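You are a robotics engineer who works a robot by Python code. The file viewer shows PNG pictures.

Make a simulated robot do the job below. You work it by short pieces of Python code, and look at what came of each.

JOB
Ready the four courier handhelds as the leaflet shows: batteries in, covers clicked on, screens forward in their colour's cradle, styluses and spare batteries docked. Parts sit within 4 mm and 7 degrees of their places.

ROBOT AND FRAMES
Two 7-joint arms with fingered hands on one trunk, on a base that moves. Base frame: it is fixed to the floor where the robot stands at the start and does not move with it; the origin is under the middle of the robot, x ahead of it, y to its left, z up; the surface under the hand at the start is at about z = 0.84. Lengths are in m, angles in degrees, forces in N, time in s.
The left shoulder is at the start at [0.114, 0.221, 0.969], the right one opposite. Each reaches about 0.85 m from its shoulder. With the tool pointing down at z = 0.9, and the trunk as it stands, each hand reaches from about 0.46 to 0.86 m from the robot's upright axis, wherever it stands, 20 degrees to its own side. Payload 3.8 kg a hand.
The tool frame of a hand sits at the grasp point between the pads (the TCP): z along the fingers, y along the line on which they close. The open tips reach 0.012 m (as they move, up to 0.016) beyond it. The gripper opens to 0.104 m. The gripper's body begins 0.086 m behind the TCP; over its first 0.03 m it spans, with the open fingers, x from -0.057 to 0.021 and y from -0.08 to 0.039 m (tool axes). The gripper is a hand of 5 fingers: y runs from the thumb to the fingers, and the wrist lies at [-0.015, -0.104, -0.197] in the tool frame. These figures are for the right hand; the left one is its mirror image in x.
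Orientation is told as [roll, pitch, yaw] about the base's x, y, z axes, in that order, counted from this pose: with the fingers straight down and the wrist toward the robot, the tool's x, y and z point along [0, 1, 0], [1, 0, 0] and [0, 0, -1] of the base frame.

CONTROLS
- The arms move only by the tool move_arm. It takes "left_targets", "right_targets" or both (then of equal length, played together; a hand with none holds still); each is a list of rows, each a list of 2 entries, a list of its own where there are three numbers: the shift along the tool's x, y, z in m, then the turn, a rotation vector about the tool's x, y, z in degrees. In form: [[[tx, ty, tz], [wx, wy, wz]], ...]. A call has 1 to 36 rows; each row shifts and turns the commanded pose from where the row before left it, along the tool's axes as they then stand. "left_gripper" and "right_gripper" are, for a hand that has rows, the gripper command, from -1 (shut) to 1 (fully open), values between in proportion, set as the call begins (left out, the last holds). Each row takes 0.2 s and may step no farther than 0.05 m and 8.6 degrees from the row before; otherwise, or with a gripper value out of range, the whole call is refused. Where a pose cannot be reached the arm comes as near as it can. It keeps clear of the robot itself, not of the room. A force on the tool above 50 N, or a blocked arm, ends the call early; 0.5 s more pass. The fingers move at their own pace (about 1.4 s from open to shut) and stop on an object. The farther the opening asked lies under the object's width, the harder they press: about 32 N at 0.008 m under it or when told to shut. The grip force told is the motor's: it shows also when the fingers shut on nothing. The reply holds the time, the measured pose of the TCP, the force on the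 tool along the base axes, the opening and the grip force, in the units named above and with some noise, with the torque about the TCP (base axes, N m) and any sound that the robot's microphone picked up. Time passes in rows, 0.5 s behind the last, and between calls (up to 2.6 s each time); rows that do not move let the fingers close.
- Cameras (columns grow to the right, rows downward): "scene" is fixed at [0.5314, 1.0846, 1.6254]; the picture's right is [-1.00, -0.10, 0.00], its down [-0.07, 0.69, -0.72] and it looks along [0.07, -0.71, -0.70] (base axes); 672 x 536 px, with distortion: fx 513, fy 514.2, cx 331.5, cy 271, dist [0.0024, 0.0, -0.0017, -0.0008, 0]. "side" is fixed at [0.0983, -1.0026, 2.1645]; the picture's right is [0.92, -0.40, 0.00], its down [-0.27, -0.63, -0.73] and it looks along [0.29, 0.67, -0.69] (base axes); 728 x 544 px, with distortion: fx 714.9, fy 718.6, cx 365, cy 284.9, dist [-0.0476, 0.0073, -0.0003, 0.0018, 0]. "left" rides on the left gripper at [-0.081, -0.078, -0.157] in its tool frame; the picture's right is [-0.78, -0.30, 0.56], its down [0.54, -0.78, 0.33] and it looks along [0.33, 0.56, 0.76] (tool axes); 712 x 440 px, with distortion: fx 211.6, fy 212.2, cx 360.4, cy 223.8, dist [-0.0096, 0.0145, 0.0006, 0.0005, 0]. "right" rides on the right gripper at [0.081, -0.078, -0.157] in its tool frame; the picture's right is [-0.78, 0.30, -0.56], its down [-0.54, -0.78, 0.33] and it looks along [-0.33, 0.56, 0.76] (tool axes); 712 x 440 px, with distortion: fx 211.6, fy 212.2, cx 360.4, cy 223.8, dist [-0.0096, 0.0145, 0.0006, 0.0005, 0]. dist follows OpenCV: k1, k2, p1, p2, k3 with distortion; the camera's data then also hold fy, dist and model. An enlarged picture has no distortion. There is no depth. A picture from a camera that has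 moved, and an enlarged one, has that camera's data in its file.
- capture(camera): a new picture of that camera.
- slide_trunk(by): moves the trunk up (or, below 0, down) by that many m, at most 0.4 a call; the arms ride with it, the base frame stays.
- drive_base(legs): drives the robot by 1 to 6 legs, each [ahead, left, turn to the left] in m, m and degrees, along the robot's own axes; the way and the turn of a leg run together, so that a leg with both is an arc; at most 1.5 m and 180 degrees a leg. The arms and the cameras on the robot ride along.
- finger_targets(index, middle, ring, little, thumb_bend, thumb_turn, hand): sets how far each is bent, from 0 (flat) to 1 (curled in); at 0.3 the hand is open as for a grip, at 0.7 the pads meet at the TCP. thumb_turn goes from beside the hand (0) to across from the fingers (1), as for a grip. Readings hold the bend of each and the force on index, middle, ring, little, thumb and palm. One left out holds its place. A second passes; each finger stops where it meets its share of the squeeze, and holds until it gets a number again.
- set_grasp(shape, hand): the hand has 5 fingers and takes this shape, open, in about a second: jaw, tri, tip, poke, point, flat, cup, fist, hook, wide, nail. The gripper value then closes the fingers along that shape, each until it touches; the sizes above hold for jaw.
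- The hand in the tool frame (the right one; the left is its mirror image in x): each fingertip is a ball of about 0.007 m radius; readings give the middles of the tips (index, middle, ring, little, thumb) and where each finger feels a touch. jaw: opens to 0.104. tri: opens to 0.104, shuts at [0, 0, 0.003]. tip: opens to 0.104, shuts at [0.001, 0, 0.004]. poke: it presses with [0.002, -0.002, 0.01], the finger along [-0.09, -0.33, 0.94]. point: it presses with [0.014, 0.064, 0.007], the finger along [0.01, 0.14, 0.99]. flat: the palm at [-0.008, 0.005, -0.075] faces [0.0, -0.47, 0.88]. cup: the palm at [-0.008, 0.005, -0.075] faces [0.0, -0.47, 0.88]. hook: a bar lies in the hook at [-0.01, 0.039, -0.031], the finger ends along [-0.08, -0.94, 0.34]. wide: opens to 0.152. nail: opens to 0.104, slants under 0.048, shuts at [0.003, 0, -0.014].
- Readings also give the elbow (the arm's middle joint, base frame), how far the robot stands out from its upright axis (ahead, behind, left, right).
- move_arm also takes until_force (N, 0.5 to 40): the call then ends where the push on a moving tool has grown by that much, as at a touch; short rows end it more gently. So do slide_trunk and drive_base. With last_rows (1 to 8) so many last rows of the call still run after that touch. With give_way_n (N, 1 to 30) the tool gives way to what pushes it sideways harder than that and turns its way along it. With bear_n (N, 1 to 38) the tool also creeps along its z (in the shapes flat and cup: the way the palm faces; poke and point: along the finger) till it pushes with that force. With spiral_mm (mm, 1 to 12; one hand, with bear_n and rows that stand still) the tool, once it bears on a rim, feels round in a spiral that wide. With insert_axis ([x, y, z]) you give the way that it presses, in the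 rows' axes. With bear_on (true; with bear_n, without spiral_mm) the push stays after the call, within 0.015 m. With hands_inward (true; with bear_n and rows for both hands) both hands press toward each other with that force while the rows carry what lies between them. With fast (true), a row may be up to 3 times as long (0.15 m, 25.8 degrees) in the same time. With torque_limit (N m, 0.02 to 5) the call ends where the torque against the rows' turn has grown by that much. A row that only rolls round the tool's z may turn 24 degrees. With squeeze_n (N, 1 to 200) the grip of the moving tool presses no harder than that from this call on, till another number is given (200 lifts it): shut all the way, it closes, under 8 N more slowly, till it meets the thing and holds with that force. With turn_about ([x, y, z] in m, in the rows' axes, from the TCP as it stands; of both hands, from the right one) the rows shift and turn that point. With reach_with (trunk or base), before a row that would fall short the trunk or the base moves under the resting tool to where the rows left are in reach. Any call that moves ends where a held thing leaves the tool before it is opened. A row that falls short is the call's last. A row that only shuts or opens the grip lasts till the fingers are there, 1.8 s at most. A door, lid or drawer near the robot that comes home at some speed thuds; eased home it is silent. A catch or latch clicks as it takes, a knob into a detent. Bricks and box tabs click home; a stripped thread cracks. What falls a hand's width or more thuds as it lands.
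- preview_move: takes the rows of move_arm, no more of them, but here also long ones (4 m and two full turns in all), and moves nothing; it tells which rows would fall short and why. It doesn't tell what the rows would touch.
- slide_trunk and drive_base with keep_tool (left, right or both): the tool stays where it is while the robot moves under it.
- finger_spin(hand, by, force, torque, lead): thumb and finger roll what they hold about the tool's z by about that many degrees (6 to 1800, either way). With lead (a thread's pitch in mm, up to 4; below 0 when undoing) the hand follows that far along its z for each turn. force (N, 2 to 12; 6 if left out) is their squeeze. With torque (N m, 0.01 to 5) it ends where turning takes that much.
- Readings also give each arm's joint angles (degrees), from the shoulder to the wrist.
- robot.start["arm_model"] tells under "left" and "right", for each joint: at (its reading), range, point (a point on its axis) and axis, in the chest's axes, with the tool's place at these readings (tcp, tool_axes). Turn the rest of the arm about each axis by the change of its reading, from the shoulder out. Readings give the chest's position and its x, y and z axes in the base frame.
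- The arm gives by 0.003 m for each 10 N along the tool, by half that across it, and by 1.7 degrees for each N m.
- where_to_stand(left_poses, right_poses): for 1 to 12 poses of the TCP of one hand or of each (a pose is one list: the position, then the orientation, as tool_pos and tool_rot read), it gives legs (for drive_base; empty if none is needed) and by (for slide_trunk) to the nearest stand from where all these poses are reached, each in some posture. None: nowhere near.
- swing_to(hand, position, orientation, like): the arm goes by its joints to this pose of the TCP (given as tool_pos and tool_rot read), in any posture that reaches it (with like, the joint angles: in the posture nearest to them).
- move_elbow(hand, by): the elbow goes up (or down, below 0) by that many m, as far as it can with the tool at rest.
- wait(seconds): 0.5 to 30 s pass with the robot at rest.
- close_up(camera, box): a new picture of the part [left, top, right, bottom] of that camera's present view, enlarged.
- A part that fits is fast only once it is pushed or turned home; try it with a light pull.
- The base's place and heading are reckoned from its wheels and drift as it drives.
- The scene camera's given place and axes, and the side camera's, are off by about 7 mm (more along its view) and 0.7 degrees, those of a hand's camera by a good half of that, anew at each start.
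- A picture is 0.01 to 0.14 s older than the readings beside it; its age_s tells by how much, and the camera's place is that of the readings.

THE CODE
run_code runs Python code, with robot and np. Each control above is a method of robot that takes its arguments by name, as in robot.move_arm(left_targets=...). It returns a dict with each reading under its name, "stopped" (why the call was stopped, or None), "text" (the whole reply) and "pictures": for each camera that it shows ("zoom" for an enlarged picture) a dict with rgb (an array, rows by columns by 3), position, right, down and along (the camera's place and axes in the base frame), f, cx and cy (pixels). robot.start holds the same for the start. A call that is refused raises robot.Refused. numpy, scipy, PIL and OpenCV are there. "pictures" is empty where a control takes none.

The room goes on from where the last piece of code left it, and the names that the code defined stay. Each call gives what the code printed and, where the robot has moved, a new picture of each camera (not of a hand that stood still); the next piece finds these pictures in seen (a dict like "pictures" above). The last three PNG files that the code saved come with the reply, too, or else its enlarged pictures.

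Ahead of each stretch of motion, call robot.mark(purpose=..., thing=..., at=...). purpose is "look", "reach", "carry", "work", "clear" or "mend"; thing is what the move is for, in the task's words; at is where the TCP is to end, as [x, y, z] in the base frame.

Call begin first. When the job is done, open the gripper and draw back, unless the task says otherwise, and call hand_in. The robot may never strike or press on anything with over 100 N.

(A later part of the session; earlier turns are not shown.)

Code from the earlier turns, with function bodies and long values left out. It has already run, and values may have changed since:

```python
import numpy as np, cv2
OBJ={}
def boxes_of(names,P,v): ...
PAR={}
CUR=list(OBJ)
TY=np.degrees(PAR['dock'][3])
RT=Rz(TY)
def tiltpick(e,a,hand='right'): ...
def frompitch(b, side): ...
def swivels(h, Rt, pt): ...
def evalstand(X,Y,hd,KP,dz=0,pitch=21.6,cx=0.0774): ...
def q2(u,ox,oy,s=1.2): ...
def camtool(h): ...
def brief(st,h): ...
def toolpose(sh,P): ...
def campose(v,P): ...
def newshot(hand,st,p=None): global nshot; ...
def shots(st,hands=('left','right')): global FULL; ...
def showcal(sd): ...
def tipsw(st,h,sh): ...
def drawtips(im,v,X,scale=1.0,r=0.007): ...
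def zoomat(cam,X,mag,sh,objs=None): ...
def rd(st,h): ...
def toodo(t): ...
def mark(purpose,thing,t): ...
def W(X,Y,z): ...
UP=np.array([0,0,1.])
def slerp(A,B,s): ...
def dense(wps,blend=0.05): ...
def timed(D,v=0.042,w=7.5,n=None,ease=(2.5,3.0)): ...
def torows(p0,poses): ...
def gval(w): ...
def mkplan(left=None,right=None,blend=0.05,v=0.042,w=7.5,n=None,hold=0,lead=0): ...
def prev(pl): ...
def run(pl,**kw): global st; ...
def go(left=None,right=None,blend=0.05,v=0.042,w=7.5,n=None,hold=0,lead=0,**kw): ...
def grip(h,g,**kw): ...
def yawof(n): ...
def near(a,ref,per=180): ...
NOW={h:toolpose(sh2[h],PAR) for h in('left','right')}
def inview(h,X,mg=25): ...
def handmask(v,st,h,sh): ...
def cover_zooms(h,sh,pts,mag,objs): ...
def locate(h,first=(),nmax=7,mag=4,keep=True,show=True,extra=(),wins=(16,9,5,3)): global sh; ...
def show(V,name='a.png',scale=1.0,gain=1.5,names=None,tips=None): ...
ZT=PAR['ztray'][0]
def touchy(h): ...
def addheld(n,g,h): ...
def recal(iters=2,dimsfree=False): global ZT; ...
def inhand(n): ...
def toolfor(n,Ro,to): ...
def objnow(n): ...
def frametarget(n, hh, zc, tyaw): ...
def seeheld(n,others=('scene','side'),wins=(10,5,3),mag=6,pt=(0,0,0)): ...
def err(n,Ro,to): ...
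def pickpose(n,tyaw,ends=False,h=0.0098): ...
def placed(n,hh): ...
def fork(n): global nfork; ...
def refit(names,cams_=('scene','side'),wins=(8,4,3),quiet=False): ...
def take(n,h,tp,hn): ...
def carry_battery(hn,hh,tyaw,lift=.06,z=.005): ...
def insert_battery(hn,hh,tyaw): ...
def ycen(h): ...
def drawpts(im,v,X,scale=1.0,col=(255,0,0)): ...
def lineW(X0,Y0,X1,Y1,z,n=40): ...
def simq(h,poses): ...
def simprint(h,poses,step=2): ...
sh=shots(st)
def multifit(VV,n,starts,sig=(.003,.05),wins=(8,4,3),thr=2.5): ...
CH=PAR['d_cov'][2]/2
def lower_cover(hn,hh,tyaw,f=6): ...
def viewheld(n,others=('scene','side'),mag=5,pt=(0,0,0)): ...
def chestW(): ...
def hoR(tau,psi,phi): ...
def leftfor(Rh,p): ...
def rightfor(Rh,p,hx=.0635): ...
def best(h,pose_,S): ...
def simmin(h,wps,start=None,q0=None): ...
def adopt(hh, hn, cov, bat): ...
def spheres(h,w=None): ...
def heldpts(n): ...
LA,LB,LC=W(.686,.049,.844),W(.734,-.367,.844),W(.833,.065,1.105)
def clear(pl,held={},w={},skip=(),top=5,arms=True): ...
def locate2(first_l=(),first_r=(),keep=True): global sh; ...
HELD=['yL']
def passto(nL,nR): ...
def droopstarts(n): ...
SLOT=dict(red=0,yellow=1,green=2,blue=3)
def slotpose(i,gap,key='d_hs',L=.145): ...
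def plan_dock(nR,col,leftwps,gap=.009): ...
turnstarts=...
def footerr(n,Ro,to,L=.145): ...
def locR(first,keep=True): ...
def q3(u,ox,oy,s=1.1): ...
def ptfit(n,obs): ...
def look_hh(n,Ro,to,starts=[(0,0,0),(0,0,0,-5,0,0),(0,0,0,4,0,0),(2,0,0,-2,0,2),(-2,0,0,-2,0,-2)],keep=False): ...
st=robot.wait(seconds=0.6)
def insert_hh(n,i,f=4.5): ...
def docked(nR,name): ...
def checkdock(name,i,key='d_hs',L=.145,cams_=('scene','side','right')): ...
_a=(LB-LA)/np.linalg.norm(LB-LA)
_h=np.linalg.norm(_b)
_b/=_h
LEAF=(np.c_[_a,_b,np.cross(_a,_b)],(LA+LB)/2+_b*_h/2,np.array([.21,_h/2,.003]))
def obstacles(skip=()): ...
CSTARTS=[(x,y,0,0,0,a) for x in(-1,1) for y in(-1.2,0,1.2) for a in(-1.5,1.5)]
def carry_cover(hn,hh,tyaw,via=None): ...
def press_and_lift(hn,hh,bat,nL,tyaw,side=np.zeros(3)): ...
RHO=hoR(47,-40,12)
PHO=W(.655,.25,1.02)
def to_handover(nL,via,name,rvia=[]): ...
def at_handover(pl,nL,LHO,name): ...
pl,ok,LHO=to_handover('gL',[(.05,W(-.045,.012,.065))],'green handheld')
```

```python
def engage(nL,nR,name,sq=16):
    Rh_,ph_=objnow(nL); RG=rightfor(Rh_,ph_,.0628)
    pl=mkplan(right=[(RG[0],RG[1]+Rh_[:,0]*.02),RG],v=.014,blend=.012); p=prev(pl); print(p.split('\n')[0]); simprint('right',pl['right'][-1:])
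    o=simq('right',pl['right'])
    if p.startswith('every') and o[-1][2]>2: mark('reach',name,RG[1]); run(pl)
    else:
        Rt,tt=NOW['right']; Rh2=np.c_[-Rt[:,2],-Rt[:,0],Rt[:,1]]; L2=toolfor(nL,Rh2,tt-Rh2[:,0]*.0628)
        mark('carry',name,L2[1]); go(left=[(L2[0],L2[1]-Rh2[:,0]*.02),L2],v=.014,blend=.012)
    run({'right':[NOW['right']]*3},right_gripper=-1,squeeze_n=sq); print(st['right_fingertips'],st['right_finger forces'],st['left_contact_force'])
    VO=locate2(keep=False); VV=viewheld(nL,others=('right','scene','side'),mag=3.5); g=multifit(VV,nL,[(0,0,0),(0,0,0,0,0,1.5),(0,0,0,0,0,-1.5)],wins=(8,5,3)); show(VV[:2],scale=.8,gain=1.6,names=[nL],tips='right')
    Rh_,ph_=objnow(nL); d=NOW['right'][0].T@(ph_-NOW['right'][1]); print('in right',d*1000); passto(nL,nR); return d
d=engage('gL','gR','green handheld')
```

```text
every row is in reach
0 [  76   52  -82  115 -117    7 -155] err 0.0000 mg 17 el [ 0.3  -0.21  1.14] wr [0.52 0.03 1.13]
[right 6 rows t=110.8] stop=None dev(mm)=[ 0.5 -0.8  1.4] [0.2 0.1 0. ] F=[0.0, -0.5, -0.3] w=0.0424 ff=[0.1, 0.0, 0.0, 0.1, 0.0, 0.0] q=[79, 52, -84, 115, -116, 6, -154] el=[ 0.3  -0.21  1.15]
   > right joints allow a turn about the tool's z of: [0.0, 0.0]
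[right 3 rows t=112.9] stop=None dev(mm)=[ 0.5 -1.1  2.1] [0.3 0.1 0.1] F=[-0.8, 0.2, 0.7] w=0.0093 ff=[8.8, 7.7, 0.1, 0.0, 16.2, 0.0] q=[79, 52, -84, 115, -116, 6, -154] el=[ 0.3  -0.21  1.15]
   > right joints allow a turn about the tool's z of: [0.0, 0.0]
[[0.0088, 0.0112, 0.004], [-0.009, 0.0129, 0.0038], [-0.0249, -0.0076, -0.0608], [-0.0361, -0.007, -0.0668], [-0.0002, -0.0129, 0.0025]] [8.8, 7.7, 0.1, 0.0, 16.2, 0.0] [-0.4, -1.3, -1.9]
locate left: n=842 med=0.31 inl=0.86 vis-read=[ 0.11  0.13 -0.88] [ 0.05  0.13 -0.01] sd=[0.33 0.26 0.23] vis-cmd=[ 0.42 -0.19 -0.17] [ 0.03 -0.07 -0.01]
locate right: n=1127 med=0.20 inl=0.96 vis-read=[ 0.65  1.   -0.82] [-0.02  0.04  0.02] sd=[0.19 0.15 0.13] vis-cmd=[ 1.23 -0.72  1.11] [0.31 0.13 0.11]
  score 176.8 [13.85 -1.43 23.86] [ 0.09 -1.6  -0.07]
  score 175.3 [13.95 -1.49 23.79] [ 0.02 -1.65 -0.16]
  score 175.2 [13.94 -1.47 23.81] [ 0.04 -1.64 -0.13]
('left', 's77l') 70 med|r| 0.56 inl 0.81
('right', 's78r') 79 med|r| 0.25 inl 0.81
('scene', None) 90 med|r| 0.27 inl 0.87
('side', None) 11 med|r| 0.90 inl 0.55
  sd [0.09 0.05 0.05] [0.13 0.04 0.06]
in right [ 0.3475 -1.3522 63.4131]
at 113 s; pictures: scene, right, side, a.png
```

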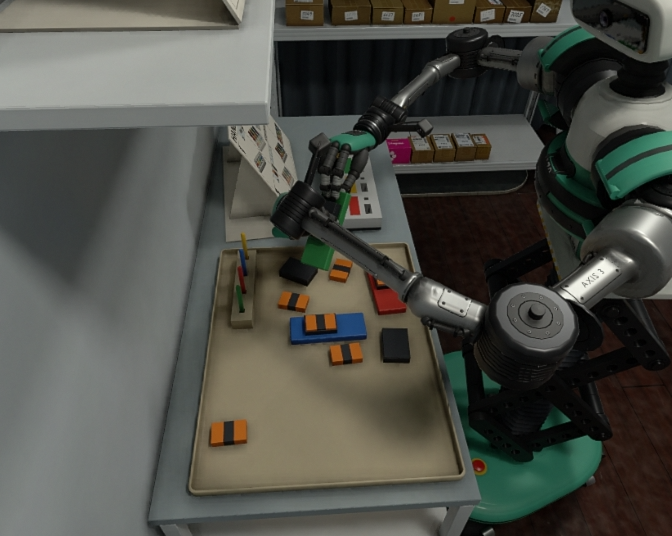

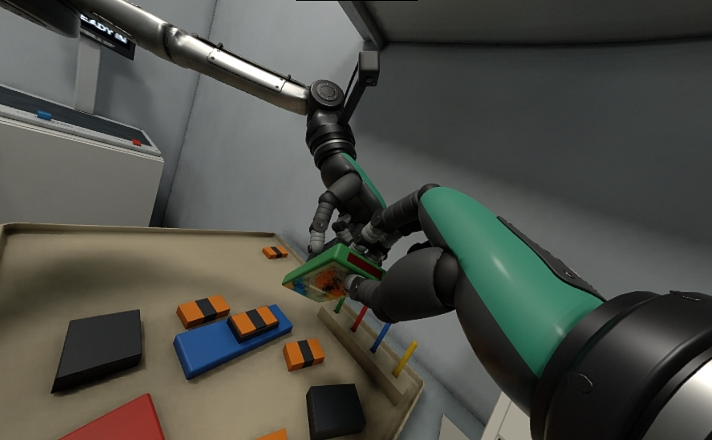

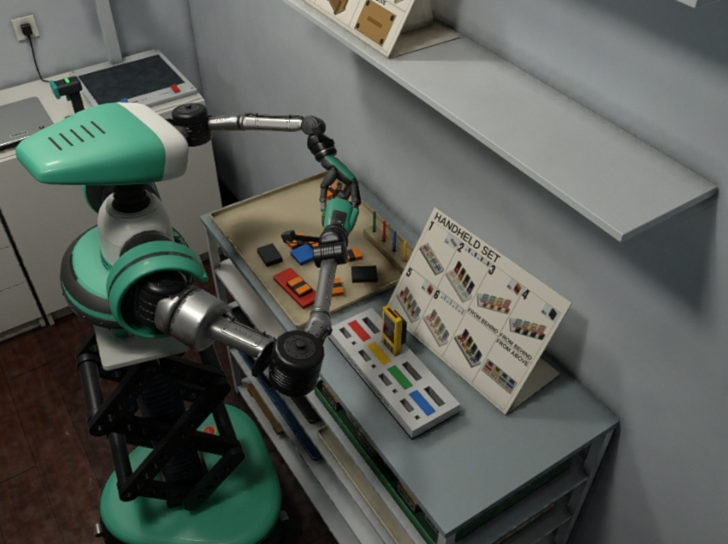

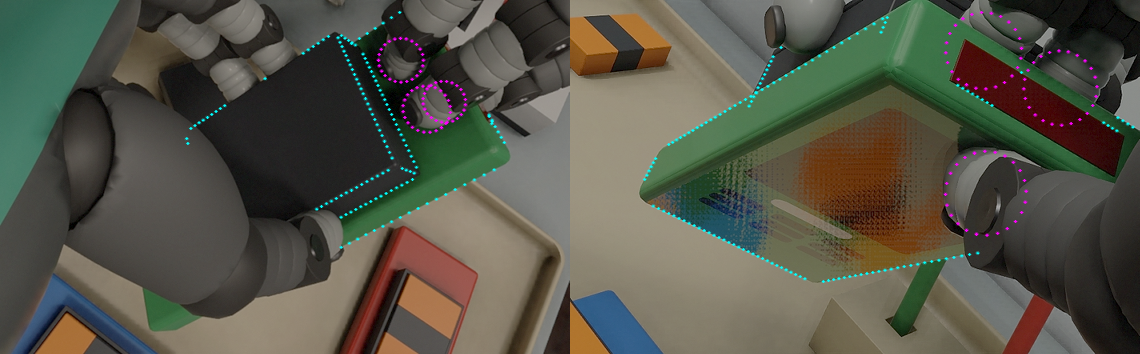

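```python
def release_left(nR,name):
    mark('clear',name,NOW['left'][1]+RHO[:,2]*.04); grip('left',gval(.064)); print(st['right_fingertips'],st['right_finger forces'])
    VO=locate2(keep=False); VV=viewheld(nR,others=('left','scene','side'),mag=3.5)
    S=[s[:3]+(a,)+s[4:] for s in turnstarts(nR,(0,-3,-6),(0,-3)) for a in(-3,2)]
    g=multifit(VV,nR,S,wins=(12,6,3)); return VV
def plan_dock(nR,col,rvia,leftwps,gap=.006,lwait=0,rlead=2):
    Ro,to=slotpose(SLOT[col],gap); Rt,tt=toolfor(nR,Ro,to); R0_,t0_=NOW['right']
    pr=timed(dense([NOW['right']]+[(slerp(R0_,Rt,s),p) for s,p in rvia]+[(Rt,tt+.025*UP),(Rt,tt)],[.07]*len(rvia)+[.02]),w=7.0)
    pr=[NOW['right']]*rlead+pr+[pr[-1]]*2
    RL,tL=NOW['left']; D=dense([NOW['left'],(RL,tL-RL[:,2]*.035)]+leftwps,.03); pL=timed(D); n=max(len(pL)+1,len(pr))
    pL=timed(D,n=min(n-1,len(pL)+lwait)); return {'left':pL+[pL[-1]]*(n-len(pL)),'right':pr+[pr[-1]]*(n-len(pr))},Ro,to
VV=release_left('gR','green handheld'); show(VV[:1],scale=.8,names=['gR'])
Rg,tg=pickpose('c1',TY+60,h=.0115)
pl,Ro,to=plan_dock('gR','green',[(.7,W(.675,.03,1.07)),(1,W(.685,-.17,1.06))],[(slerp(NOW['left'][0],Rg,.55),tg+W(0,.07,.15)),(Rg,tg+.06*UP),(Rg,tg+.028*UP)],lwait=4)
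clear(pl,held={'right':'gR'},top=9); p=prev(pl); print(p.split('\n')[0]); simprint('left',pl['left']+[(Rg,tg)],5); simprint('right',pl['right'],5)
```

```text
[left 1 rows t=114.6] stop=None dev(mm)=[-0.5 -0.   1.4] [-0.1  0.   0.1] F=[-0.3, 0.3, 0.3] w=0.0654 ff=[0.0, 0.1, 0.1, 0.1, 0.1, 0.1] q=[85, 50, -78, 87, 119, -61, 18] el=[0.45 0.64 1.17]
   > left joints allow a turn about the tool's z of: [90.0, -120.0]
[[0.0085, 0.012, 0.0051], [-0.0084, 0.0133, 0.0053], [-0.0253, -0.0044, -0.0659], [-0.0368, -0.0064, -0.0707], [-0.0008, -0.0126, 0.0038]] [7.7, 7.8, 0.0, 0.0, 16.7, 0.0]
locate left: n=849 med=0.32 inl=0.86 vis-read=[ 0.07  0.23 -0.85] [ 0.04  0.11 -0.03] sd=[0.32 0.26 0.23] vis-cmd=[-0.35  0.16  0.23] [-0.    0.03  0.03]
locate right: n=1112 med=0.21 inl=0.95 vis-read=[-0.16  1.06 -1.36] [ 0.    0.13 -0.01] sd=[0.19 0.15 0.13] vis-cmd=[ 0.01  0.05 -0.76] [-0.23  0.07 -0.02]
  score 174.9 [-2.33 -8.17 63.07] [ 2.42 -6.56 -2.02]
  score 174.7 [-2.33 -8.17 63.06] [ 2.51 -6.56 -1.99]
  score 174.7 [-2.34 -8.17 63.06] [ 2.48 -6.56 -2.01]
  score 173.7 [-2.33 -8.17 63.06] [ 2.45 -6.56 -2.01]
('right', 's80r') 67 med|r| 0.44 inl 0.84
('left', 's79l') 93 med|r| 0.49 inl 0.80
('scene', None) 88 med|r| 0.52 inl 0.84
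('side', None) 16 med|r| 0.74 inl 0.69
  sd [0.05 0.07 0.08] [0.21 0.08 0.08]
clearance: r/dock held 8mm@16; lr 0-89 10mm@0; l/c1 hand3 18mm@17; r/leaflet held 26mm@7; l/b7 hand4 27mm@17; l/table hand3 31mm@17; r/Yd held 31mm@14; l/leaflet hand22 33mm@17; l/rimR hand8 37mm@17
every row is in reach
0 [ 85  49 -75  85 119 -64  18] err 0.0000 mg 45 el [0.45 0.63 1.17] wr [0.71 0.42 1.2 ]
5 [ 91  50 -81  96  88 -63  62] err 0.0000 mg 48 el [0.45 0.63 1.19] wr [0.66 0.38 1.22]
10 [ 95  35 -90  95  64 -83 104] err 0.0000 mg 32 el [0.49 0.56 1.2 ] wr [0.63 0.26 1.2 ]
15 [  91    3 -100   62   62 -102  128] err 0.0000 mg 13 el [0.5  0.4  1.17] wr [0.64 0.11 1.11]
19 [  85   -1 -102   54   59  -98  128] err 0.0000 mg 17 el [0.49 0.38 1.14] wr [0.65 0.1  1.06]
0 [  81   52  -87  115 -120    5 -149] err 0.0000 mg 23 el [ 0.3  -0.22  1.15] wr [0.52 0.03 1.13]
5 [  89   60  -87  118 -123   24 -136] err 0.0000 mg 26 el [ 0.27 -0.24  1.18] wr [ 0.51 -0.01  1.18]
10 [  98   67  -89  107 -109   47 -144] err 0.0000 mg 28 el [ 0.24 -0.25  1.21] wr [ 0.54 -0.11  1.23]
15 [  95   83  -88  111 -107   50 -152] err 0.0000 mg 20 el [ 0.16 -0.27  1.2 ] wr [ 0.48 -0.19  1.21]
18 [  92   83  -87  111 -107   49 -152] err 0.0000 mg 20 el [ 0.16 -0.27  1.2 ] wr [ 0.48 -0.19  1.2 ]
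at 115 s; pictures: scene, left, side, a.png
```

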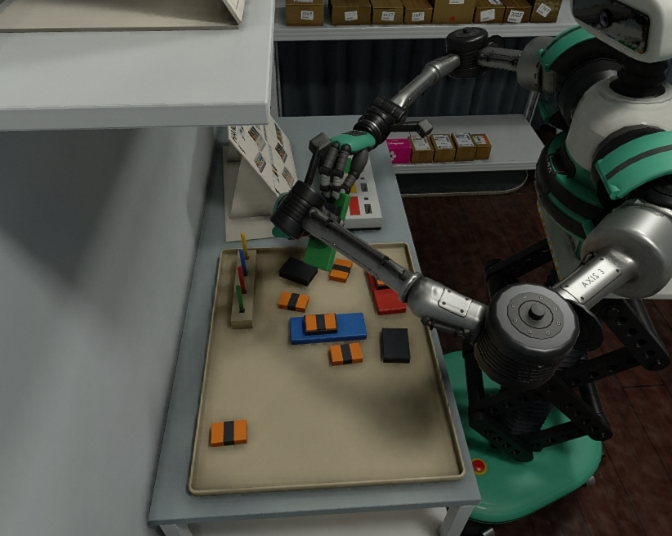

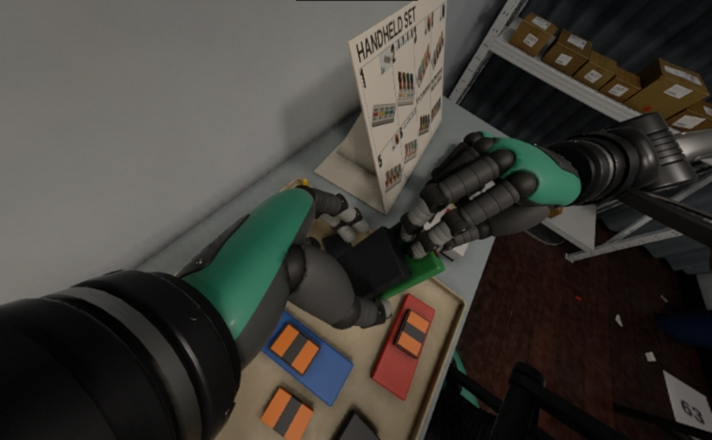

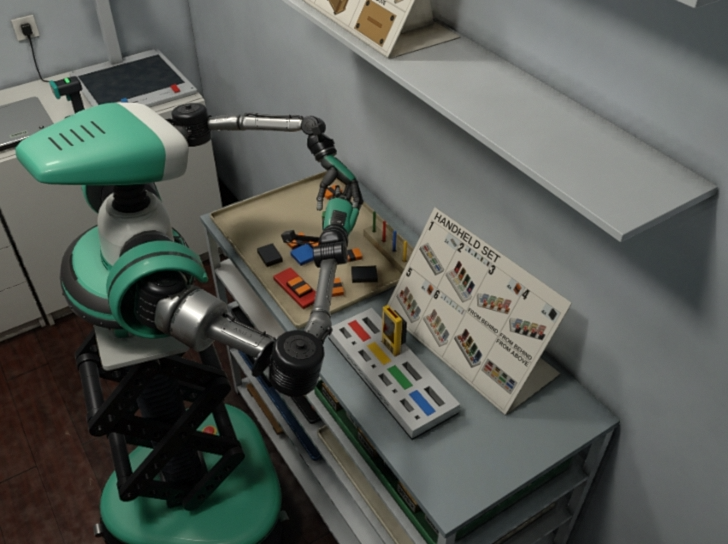

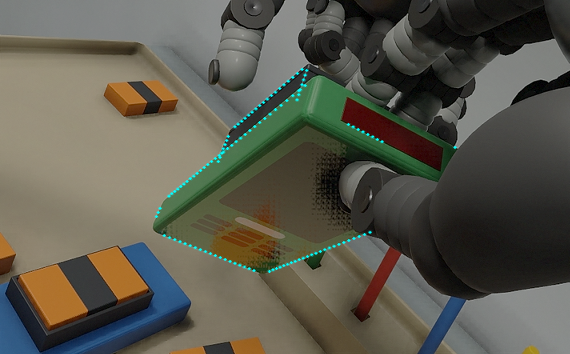

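```python
pl,Ro,to=plan_dock('gR','green',[(.75,W(.675,.04,1.10)),(1,W(.685,-.175,1.085))],[(slerp(NOW['left'][0],Rg,.55),tg+W(0,.07,.15)),(Rg,tg+.06*UP),(Rg,tg+.028*UP)],lwait=4,gap=.007)
clear(pl,held={'right':'gR'},top=7); clear({'left':[(Rg,tg)]},arms=False,skip=['c1']); p=prev(pl); print(p.split('\n')[0])
def hstarts(n): return [s[:3]+(a,)+s[4:] for s in turnstarts(n,(-1,1.5,4),(-2,0,2)) for a in(-3,3)]
def dock_hover(pl,nR,name,Ro,to,tg,gl=.062):
    mark('carry',name,pl['right'][-1][1]-.035*UP); run(pl,left_gripper=gval(gl)); print(st['right_fingertips'])
    VO=locate2(first_l=[tg],first_r=[to-.07*UP]); VV=viewheld(nR,others=('scene','side'),mag=4,pt=(-.02,0,0))
    g=multifit(VV,nR,hstarts(nR),wins=(12,6,3)); e=footerr(nR,Ro,to); show(VV,scale=.9,gain=1.5,names=[nR,'dock'])
if p.startswith('every'): dock_hover(pl,'gR','green handheld',Ro,to,tg)
```

```text
clearance: r/dock held 9mm@17; lr 0-89 10mm@0; l/c1 hand3 18mm@18; l/b7 hand4 27mm@18; l/table hand3 31mm@18; r/Yd held 32mm@17; l/leaflet hand22 33mm@18
clearance: l/table hand3 3mm@0; l/b7 hand4 7mm@0; l/leaflet hand22 20mm@0; l/rimR hand9 27mm@0; l/hold hand2 44mm@0
every row is in reach
[left 20 rows t=119.4] stop=None dev(mm)=[ 0.3 -0.3 -1. ] [-0.1 -0.2  0. ] F=[-0.2, 0.1, 0.1] w=0.0632 ff=[0.0, 0.0, 0.0, 0.0, 0.0, 0.0] q=[91, -1, -108, 57, 68, -97, 130] el=[0.5  0.39 1.18]
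[right 20 rows t=119.4] stop=None dev(mm)=[ 0.  -0.4  1.3] [ 0.1 -0.3  0. ] F=[0.6, -0.5, -2.3] w=0.0086 ff=[8.1, 7.1, 0.1, 0.0, 15.5, 0.0] q=[80, 83, -74, 111, -108, 49, -152] el=[ 0.16 -0.26  1.2 ]
   > left joints allow a turn about the tool's z of: [110.0, -20.0]
   > right joints allow a turn about the tool's z of: [340.0, -10.0]
[[0.009, 0.0119, 0.0043], [-0.0088, 0.0123, 0.0043], [-0.0253, -0.0044, -0.0659], [-0.0368, -0.0064, -0.0707], [-0.0001, -0.0135, 0.0037]]
locate left: n=913 med=0.37 inl=0.89 vis-read=[-0.97  0.38  0.6 ] [ 0.01 -0.02  0.03] sd=[0.06 0.05 0.08] vis-cmd=[-0.86 -0.25 -0.11] [-0.05 -0.13  0.1 ]
locate right: n=1474 med=0.26 inl=0.99 vis-read=[ 0.24 -1.01 -0.84] [ 0.03 -0.   -0.03] sd=[0.05 0.04 0.06] vis-cmd=[ 0.38 -0.75 -0.65] [ 0.04 -0.22  0.11]
  score 163.1 [-1.08 -4.3  64.31] [ 1.11 -2.73 -1.83]
  score 163.1 [-1.07 -4.3  64.32] [ 1.07 -2.72 -1.81]
  score 162.7 [-1.07 -4.29 64.32] [ 1.1  -2.72 -1.81]
  score 162.6 [-1.12 -4.31 64.31] [ 1.09 -2.74 -1.88]
('right', 's82r') 87 med|r| 0.45 inl 0.92
('scene', None) 57 med|r| 0.41 inl 0.96
('side', None) 77 med|r| 0.66 inl 0.81
  sd [0.08 0.06 0.17] [0.16 0.06 0.11]
foot-target (up, -Y, +X) mm [-1.1  -0.51  9.66] deg [-1.26  4.04  0.2 ]
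at 119 s; pictures: scene, right, left, side, a.png
```

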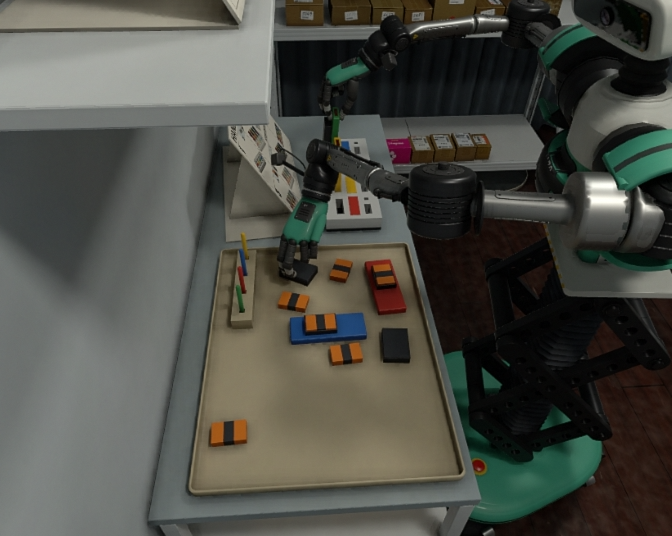

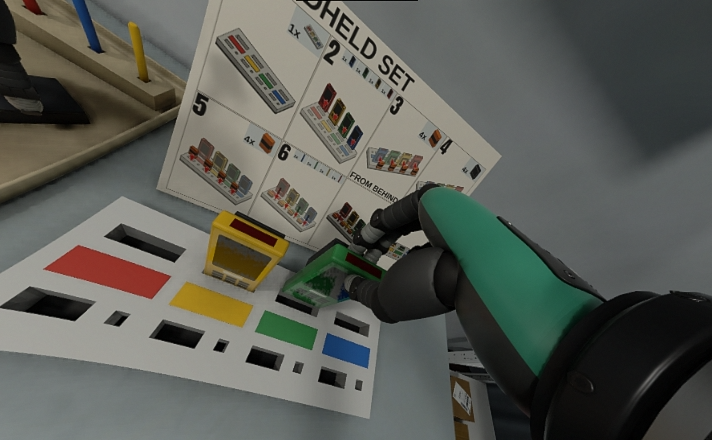

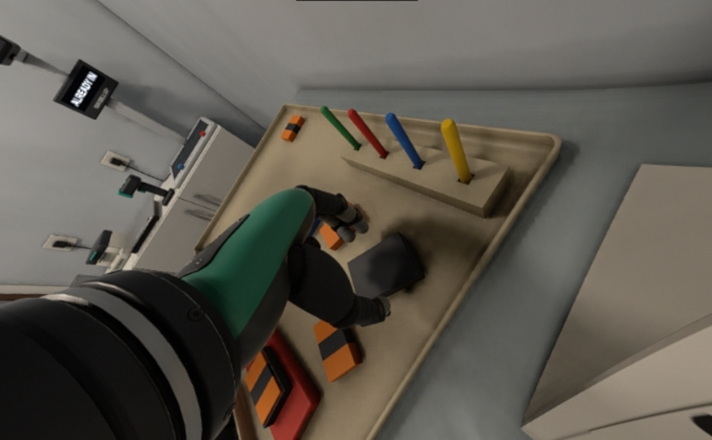

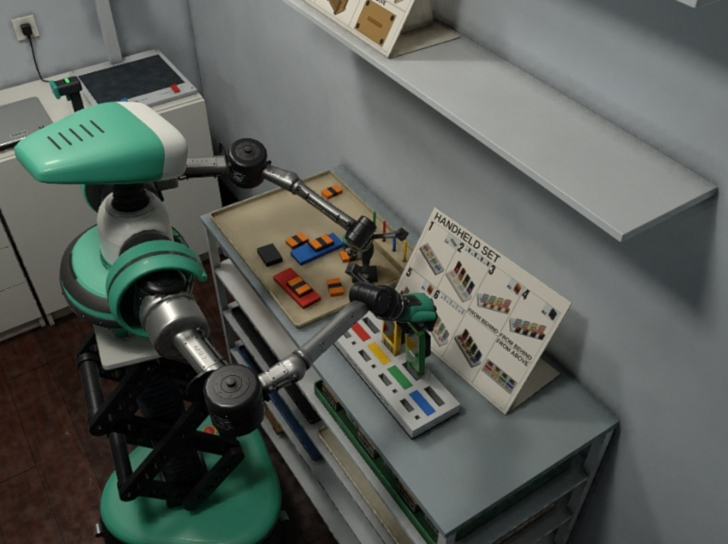

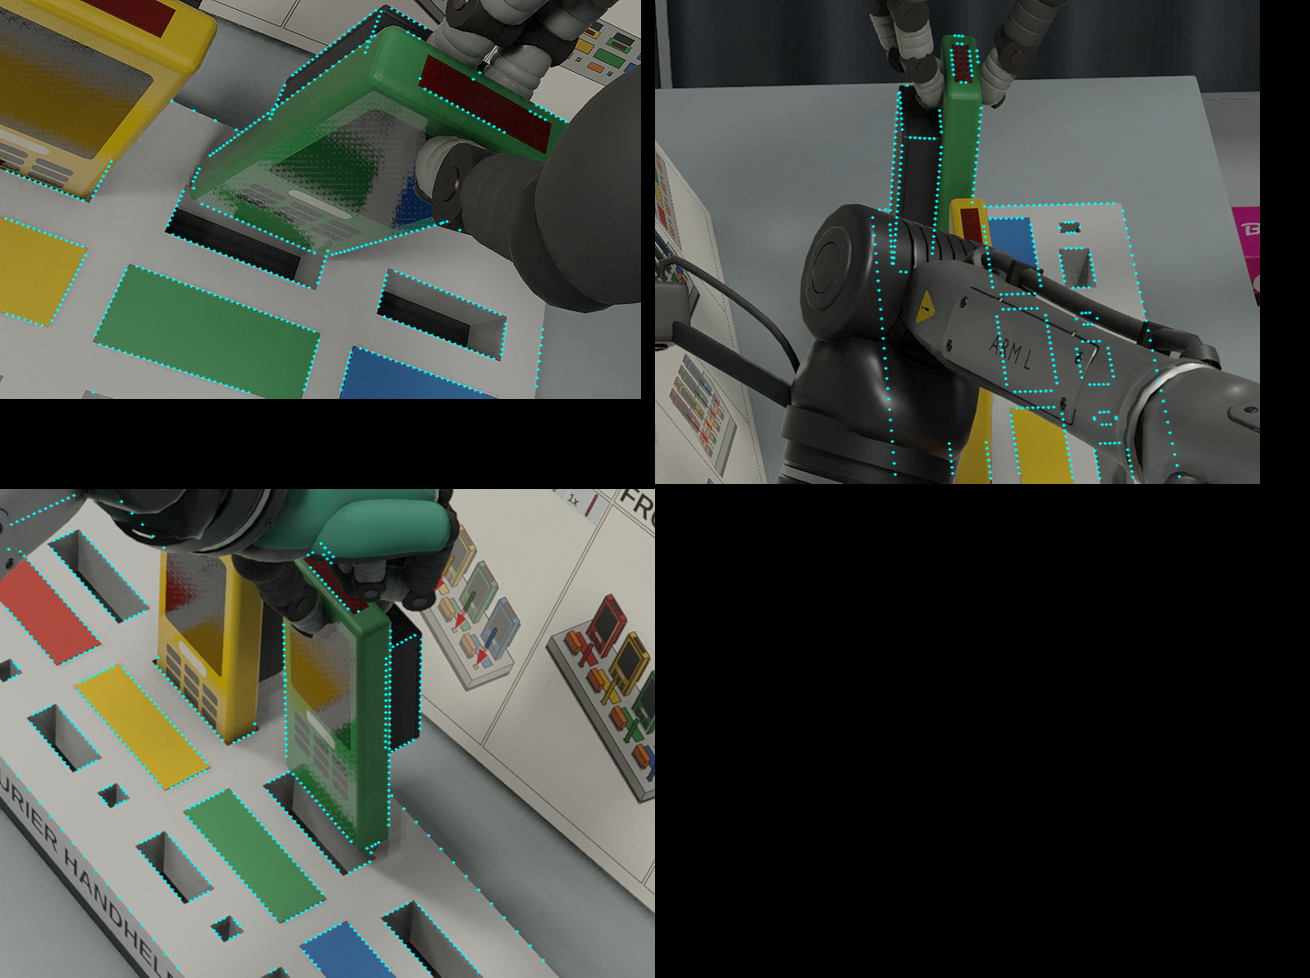

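```python
Ro,to=slotpose(2,.0035); Rg,tg=pickpose('c1',TY+60,h=.0118)
go(right=[toolfor('gR',Ro,to)],left=[(Rg,tg)],v=.014,hold=2,squeeze_n=12)
def look_hh(n,Ro,to,starts=[(0,0,0),(0,0,0,-2,0,0),(0,0,0,2,0,0),(0,1,0,0,1,0),(0,-1,0,0,-1,0)],keep=False):
    print(st['right_fingertips'][0:2],st['right_fingertips'][4],st['right_finger forces'])
    V=locR([to-.07*UP],keep=keep); VV=viewheld(n,others=('scene','side'),mag=4,pt=(-.02,0,0)); g=multifit(VV,n,starts,wins=(10,5,3)); return VV,footerr(n,Ro,to)
VV,e=look_hh('gR',Ro,to); show([VV[0],VV[2]],scale=.9,names=['gR','dock'])
```

```text
[left 7 rows t=121.0] stop=None dev(mm)=[-0.5  1.1  0.4] [0.1 0.1 0.1] F=[-0.7, 0.2, -0.4] w=0.0632 ff=[0.1, 0.1, 0.0, 0.1, 0.0, 0.1] q=[86, -2, -104, 53, 62, -96, 129] el=[0.49 0.38 1.15]
[right 7 rows t=121.0] stop=None dev(mm)=[-0.3  0.2  0.7] [ 0.1 -0.4 -0.4] F=[0.0, -0.1, -2.6] w=0.0095 ff=[6.7, 5.3, 0.0, 0.0, 12.3, 0.0] q=[81, 81, -74, 109, -105, 54, -156] el=[ 0.17 -0.26  1.19]
   > left joints allow a turn about the tool's z of: [110.0, -20.0]
   > right joints allow a turn about the tool's z of: [340.0, -10.0]
[[0.0081, 0.0116, 0.0047], [-0.0088, 0.0123, 0.0043]] [0.0015, -0.0142, 0.003] [6.7, 5.3, 0.0, 0.0, 12.3, 0.0]
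locate right: n=1520 med=0.24 inl=0.98 vis-read=[-0.18 -0.75  0.01] [ 0.06 -0.01 -0.02] sd=[0.05 0.04 0.06] vis-cmd=[-0.18  0.01  0.36] [ 0.1  -0.41 -0.33]
  score 169.4 [-1.03 -1.82 64.46] [-1.33  0.06 -1.55]
  score 168.7 [-1.02 -1.82 64.5 ] [-1.34  0.05 -1.53]
  score 167.7 [-1.04 -1.84 64.48] [-1.33  0.05 -1.57]
  score 137.9 [-1.12 -1.93 64.6 ] [-1.07 -0.08 -1.66]
('right', 's84r') 82 med|r| 0.49 inl 0.88
('scene', None) 67 med|r| 0.41 inl 0.96
('side', None) 78 med|r| 0.54 inl 0.82
  sd [0.08 0.06 0.17] [0.16 0.06 0.12]
foot-target (up, -Y, +X) mm [ 0.52 -0.39  6.82] deg [-2.81  3.18  0.35]
at 121 s; pictures: scene, right, left, side, a.png
```

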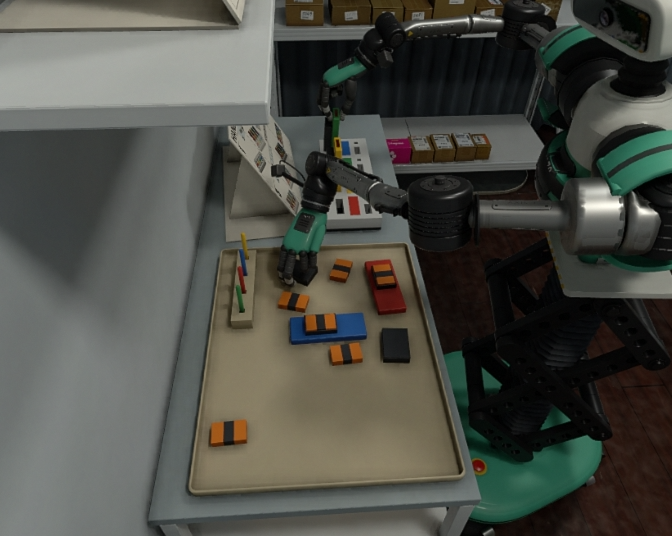

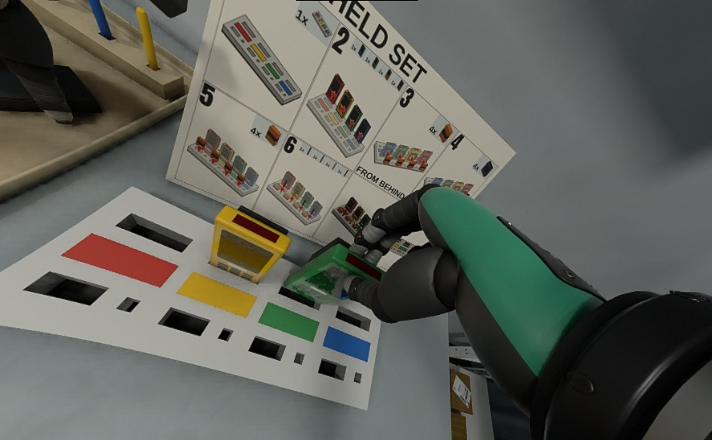

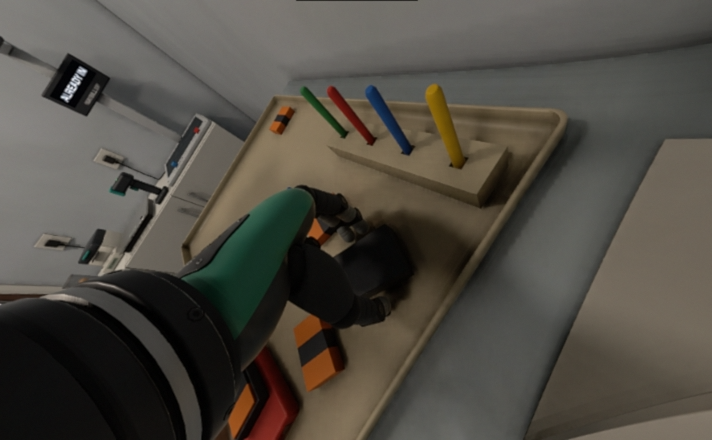

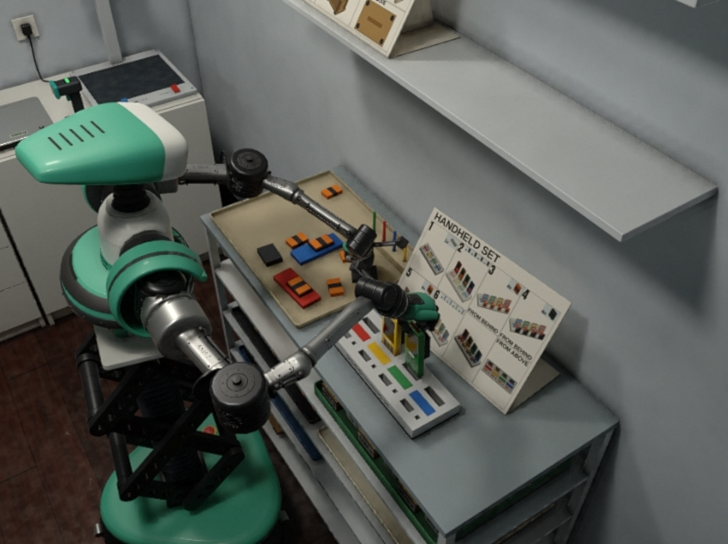

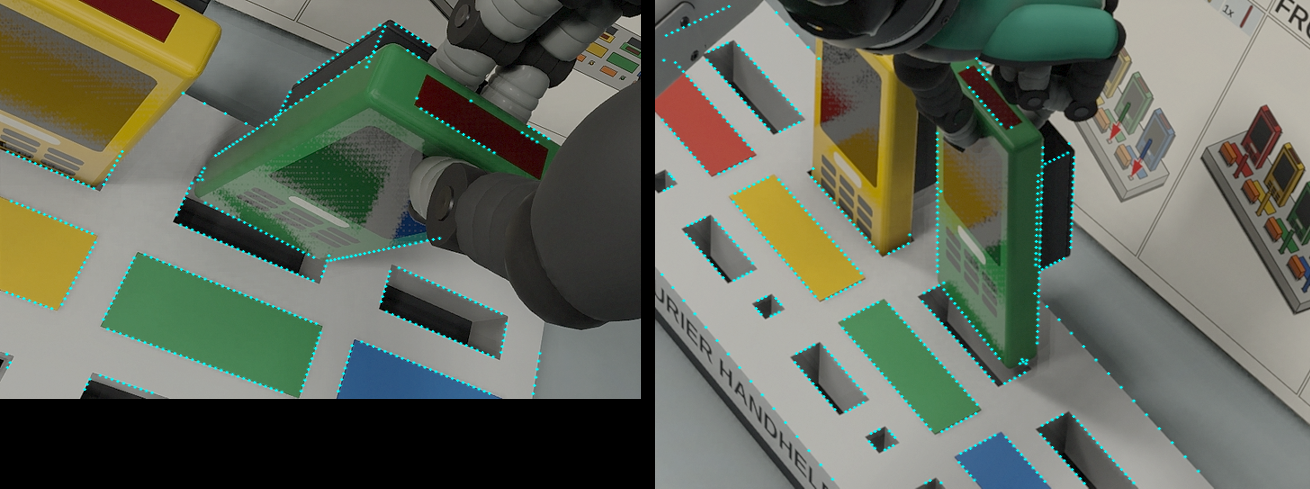

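```python
mark('reach','cover',tg); grip('left',-1,squeeze_n=15); print(st['left_fingertips'])
VO=locate2(first_l=[tg],keep=False) if False else None
take('c1','left','cov','c1h'); PAR['c1h'][1]=ycen('left')
VV,e=look_hh('gR',Ro,to)
Ro,to=slotpose(2,.003); mark('carry','green handheld',toolfor('gR',Ro,to)[1]-.031*UP)
go(right=[toolfor('gR',Ro,to)],n=3,hold=1)
VV,e=look_hh('gR',Ro,to); show([VV[0],VV[2]],scale=.9,names=['gR','dock'])
```

```text
[left 1 rows t=122.3] stop=None dev(mm)=[-0.5  1.   0.5] [0.1 0.1 0.1] F=[0.1, 0.0, 0.3] w=0.0433 ff=[3.7, 3.7, 0.0, 0.0, 7.3, 0.0] q=[86, -2, -105, 53, 62, -96, 129] el=[0.49 0.38 1.15]
   > left joints allow a turn about the tool's z of: [110.0, -20.0]
[[-0.0095, 0.0274, 0.0041], [0.0091, 0.0281, 0.0046], [0.0245, -0.007, -0.0574], [0.0359, -0.0085, -0.0627], [0.0002, -0.0314, 0.0025]]
[[0.0094, 0.012, 0.0046], [-0.0088, 0.0123, 0.0043]] [0.0006, -0.0143, 0.0027] [5.9, 5.8, 0.1, 0.0, 11.7, 0.0]
locate right: n=1389 med=0.21 inl=0.98 vis-read=[-0.25 -0.69 -0.01] [ 0.07 -0.02 -0.05] sd=[0.07 0.05 0.07] vis-cmd=[-0.1  -0.18 -0.22] [-0.01  0.   -0.03]
  score 176.3 [-1.3  -1.92 64.56] [-0.26 -0.21 -1.75]
  score 176.2 [-1.31 -1.92 64.56] [-0.28 -0.21 -1.75]
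  score 176.1 [-1.3  -1.92 64.56] [-0.27 -0.21 -1.75]
  score 176.1 [-1.31 -1.91 64.58] [-0.26 -0.2  -1.74]
('right', 's86r') 86 med|r| 0.36 inl 0.94
('scene', None) 68 med|r| 0.37 inl 0.96
('side', None) 75 med|r| 0.52 inl 0.81
  sd [0.08 0.06 0.16] [0.16 0.05 0.11]
foot-target (up, -Y, +X) mm [0.17 0.32 6.26] deg [-1.76  2.92  0.11]
[right 4 rows t=123.4] stop=None dev(mm)=[-0.2  1.1 -1.1] [0.4 0.3 0.6] F=[0.0, 0.6, -1.4] w=0.009 ff=[5.8, 5.8, 0.0, 0.0, 11.6, 0.1] q=[82, 79, -73, 106, -101, 57, -160] el=[ 0.18 -0.26  1.19]
   > right joints allow a turn about the tool's z of: [340.0, 0.0]
[[0.0094, 0.012, 0.0046], [-0.0088, 0.0123, 0.0043]] [0.0006, -0.0143, 0.0027] [5.8, 5.8, 0.0, 0.0, 11.6, 0.1]
locate right: n=1360 med=0.20 inl=0.98 vis-read=[-0.17 -0.54  0.87] [0.12 0.   0.13] sd=[0.06 0.05 0.07] vis-cmd=[-0.39  0.47  0.15] [0.33 0.33 0.48]
  score 163.8 [-0.96 -1.52 64.67] [-0.22  0.14 -1.42]
  score 163.8 [-0.96 -1.52 64.67] [-0.21  0.14 -1.42]
  score 163.6 [-0.96 -1.52 64.67] [-0.21  0.14 -1.42]
  score 163.6 [-0.96 -1.52 64.68] [-0.2   0.14 -1.42]
('right', 's88r') 85 med|r| 0.40 inl 0.92
('scene', None) 63 med|r| 0.36 inl 0.92
('side', None) 77 med|r| 0.75 inl 0.81
  sd [0.08 0.06 0.18] [0.17 0.06 0.11]
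foot-target (up, -Y, +X) mm [ 0.07 -2.22 -0.14] deg [0.51 0.07 0.72]
at 123 s; pictures: scene, right, left, side, a.png
```

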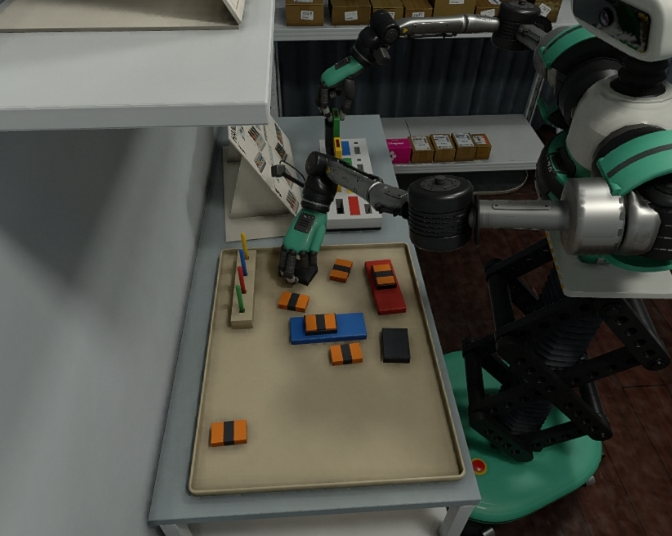

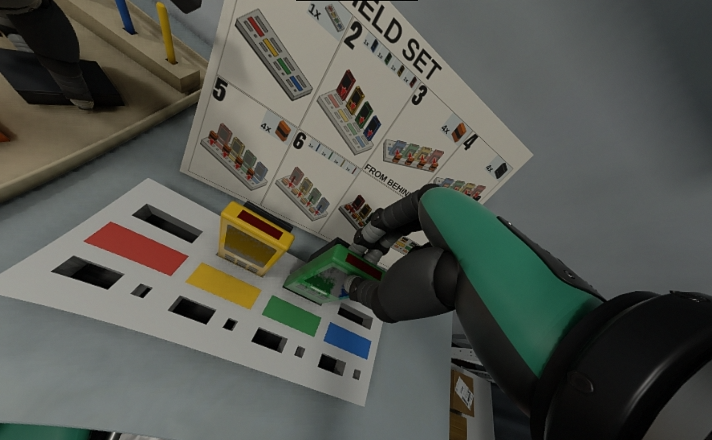

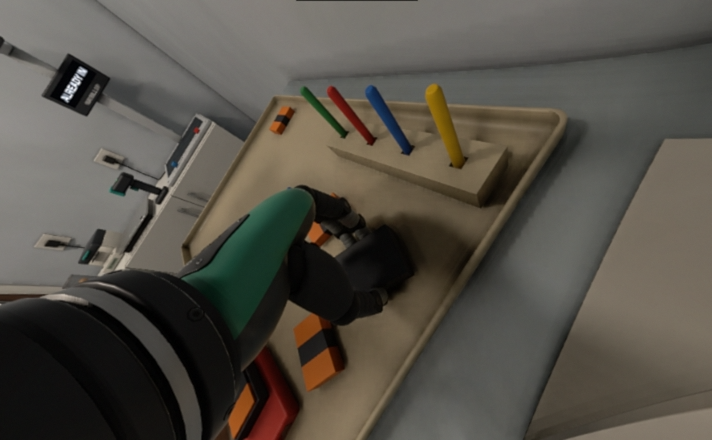

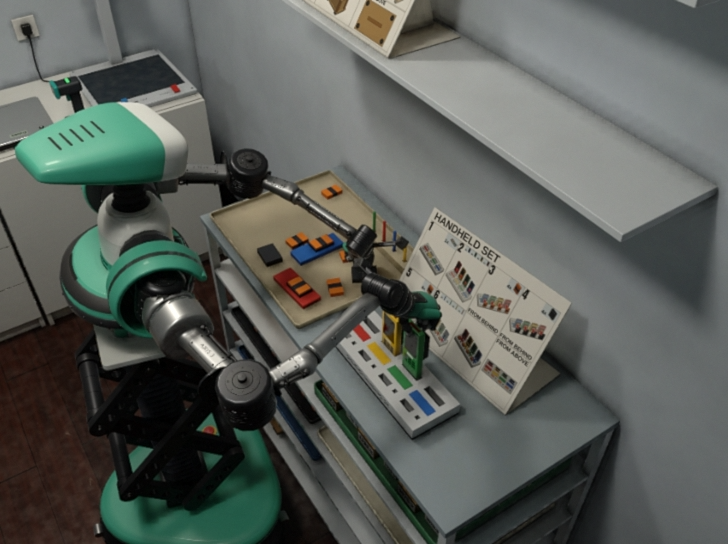

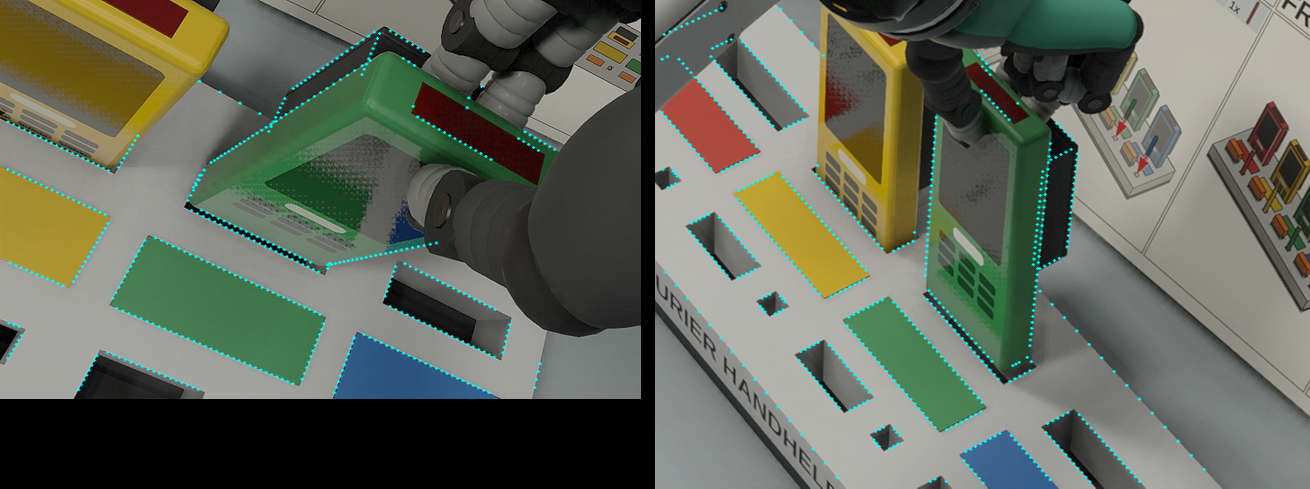

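```python
def insert_hh(n,i,f=5):
    Ro,to=slotpose(i,0); Rt,tt=toolfor(n,Ro,to)
    run({'right':[(Rt,tt+z*.001*UP) for z in(3,2,.5,-2,-6,-11,-16,-21,-25,-27.5,-29,-30)]},until_force=f)
    return look_hh(n,Ro,to,starts=[(0,0,0),(0,0,0,-2,0,0),(0,0,0,2,0,0)])
VV,e=insert_hh('gR',2); show([VV[0],VV[2]],scale=0.8,gain=1.5,names=['gR','dock'])
```

```text
[right 12 rows t=125.2] stop=stopped in row 6 (right hand): the force on the tool changed by as much as was asked; the commanded pose now lies on the row's line, as far along as the tool got dev(mm)=[ 0.6  1.3 29.2] [ 0.   0.1 -0.3] F=[-0.5, 0.5, 0.1] w=0.0095 ff=[6.1, 6.0, 0.1, 0.1, 12.1, 0.1] q=[81, 78, -73, 106, -103, 58, -159] el=[ 0.19 -0.26  1.19]
   > right joints allow a turn about the tool's z of: [340.0, 0.0]
   > stopped in row 6 (right hand): the force on the tool changed by as much as was asked; the commanded pose now lies on the row's line, as far along as the tool got
[[0.0094, 0.012, 0.0046], [-0.0088, 0.0123, 0.0043]] [0.0006, -0.0143, 0.0027] [6.1, 6.0, 0.1, 0.1, 12.1, 0.1]
locate right: n=1357 med=0.19 inl=0.99 vis-read=[ 0.16 -0.79  0.23] [ 0.    0.05 -0.  ] sd=[0.06 0.05 0.07] vis-cmd=[ 0.08 -0.84  0.31] [ 0.02 -0.02 -0.04]
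  score 182.6 [-1.59 -1.89 64.44] [-0.41 -0.26 -2.05]
  score 182.6 [-1.59 -1.89 64.44] [-0.42 -0.26 -2.05]
  score 182.5 [-1.59 -1.89 64.44] [-0.43 -0.26 -2.05]
('right', 's90r') 87 med|r| 0.33 inl 0.94
('scene', None) 66 med|r| 0.38 inl 0.94
('side', None) 72 med|r| 0.39 inl 0.97
  sd [0.07 0.06 0.16] [0.15 0.05 0.11]
foot-target (up, -Y, +X) mm [-0.33  0.94 -0.3 ] deg [-0.49 -0.46 -0.58]
at 125 s; pictures: scene, right, side, a.png
```

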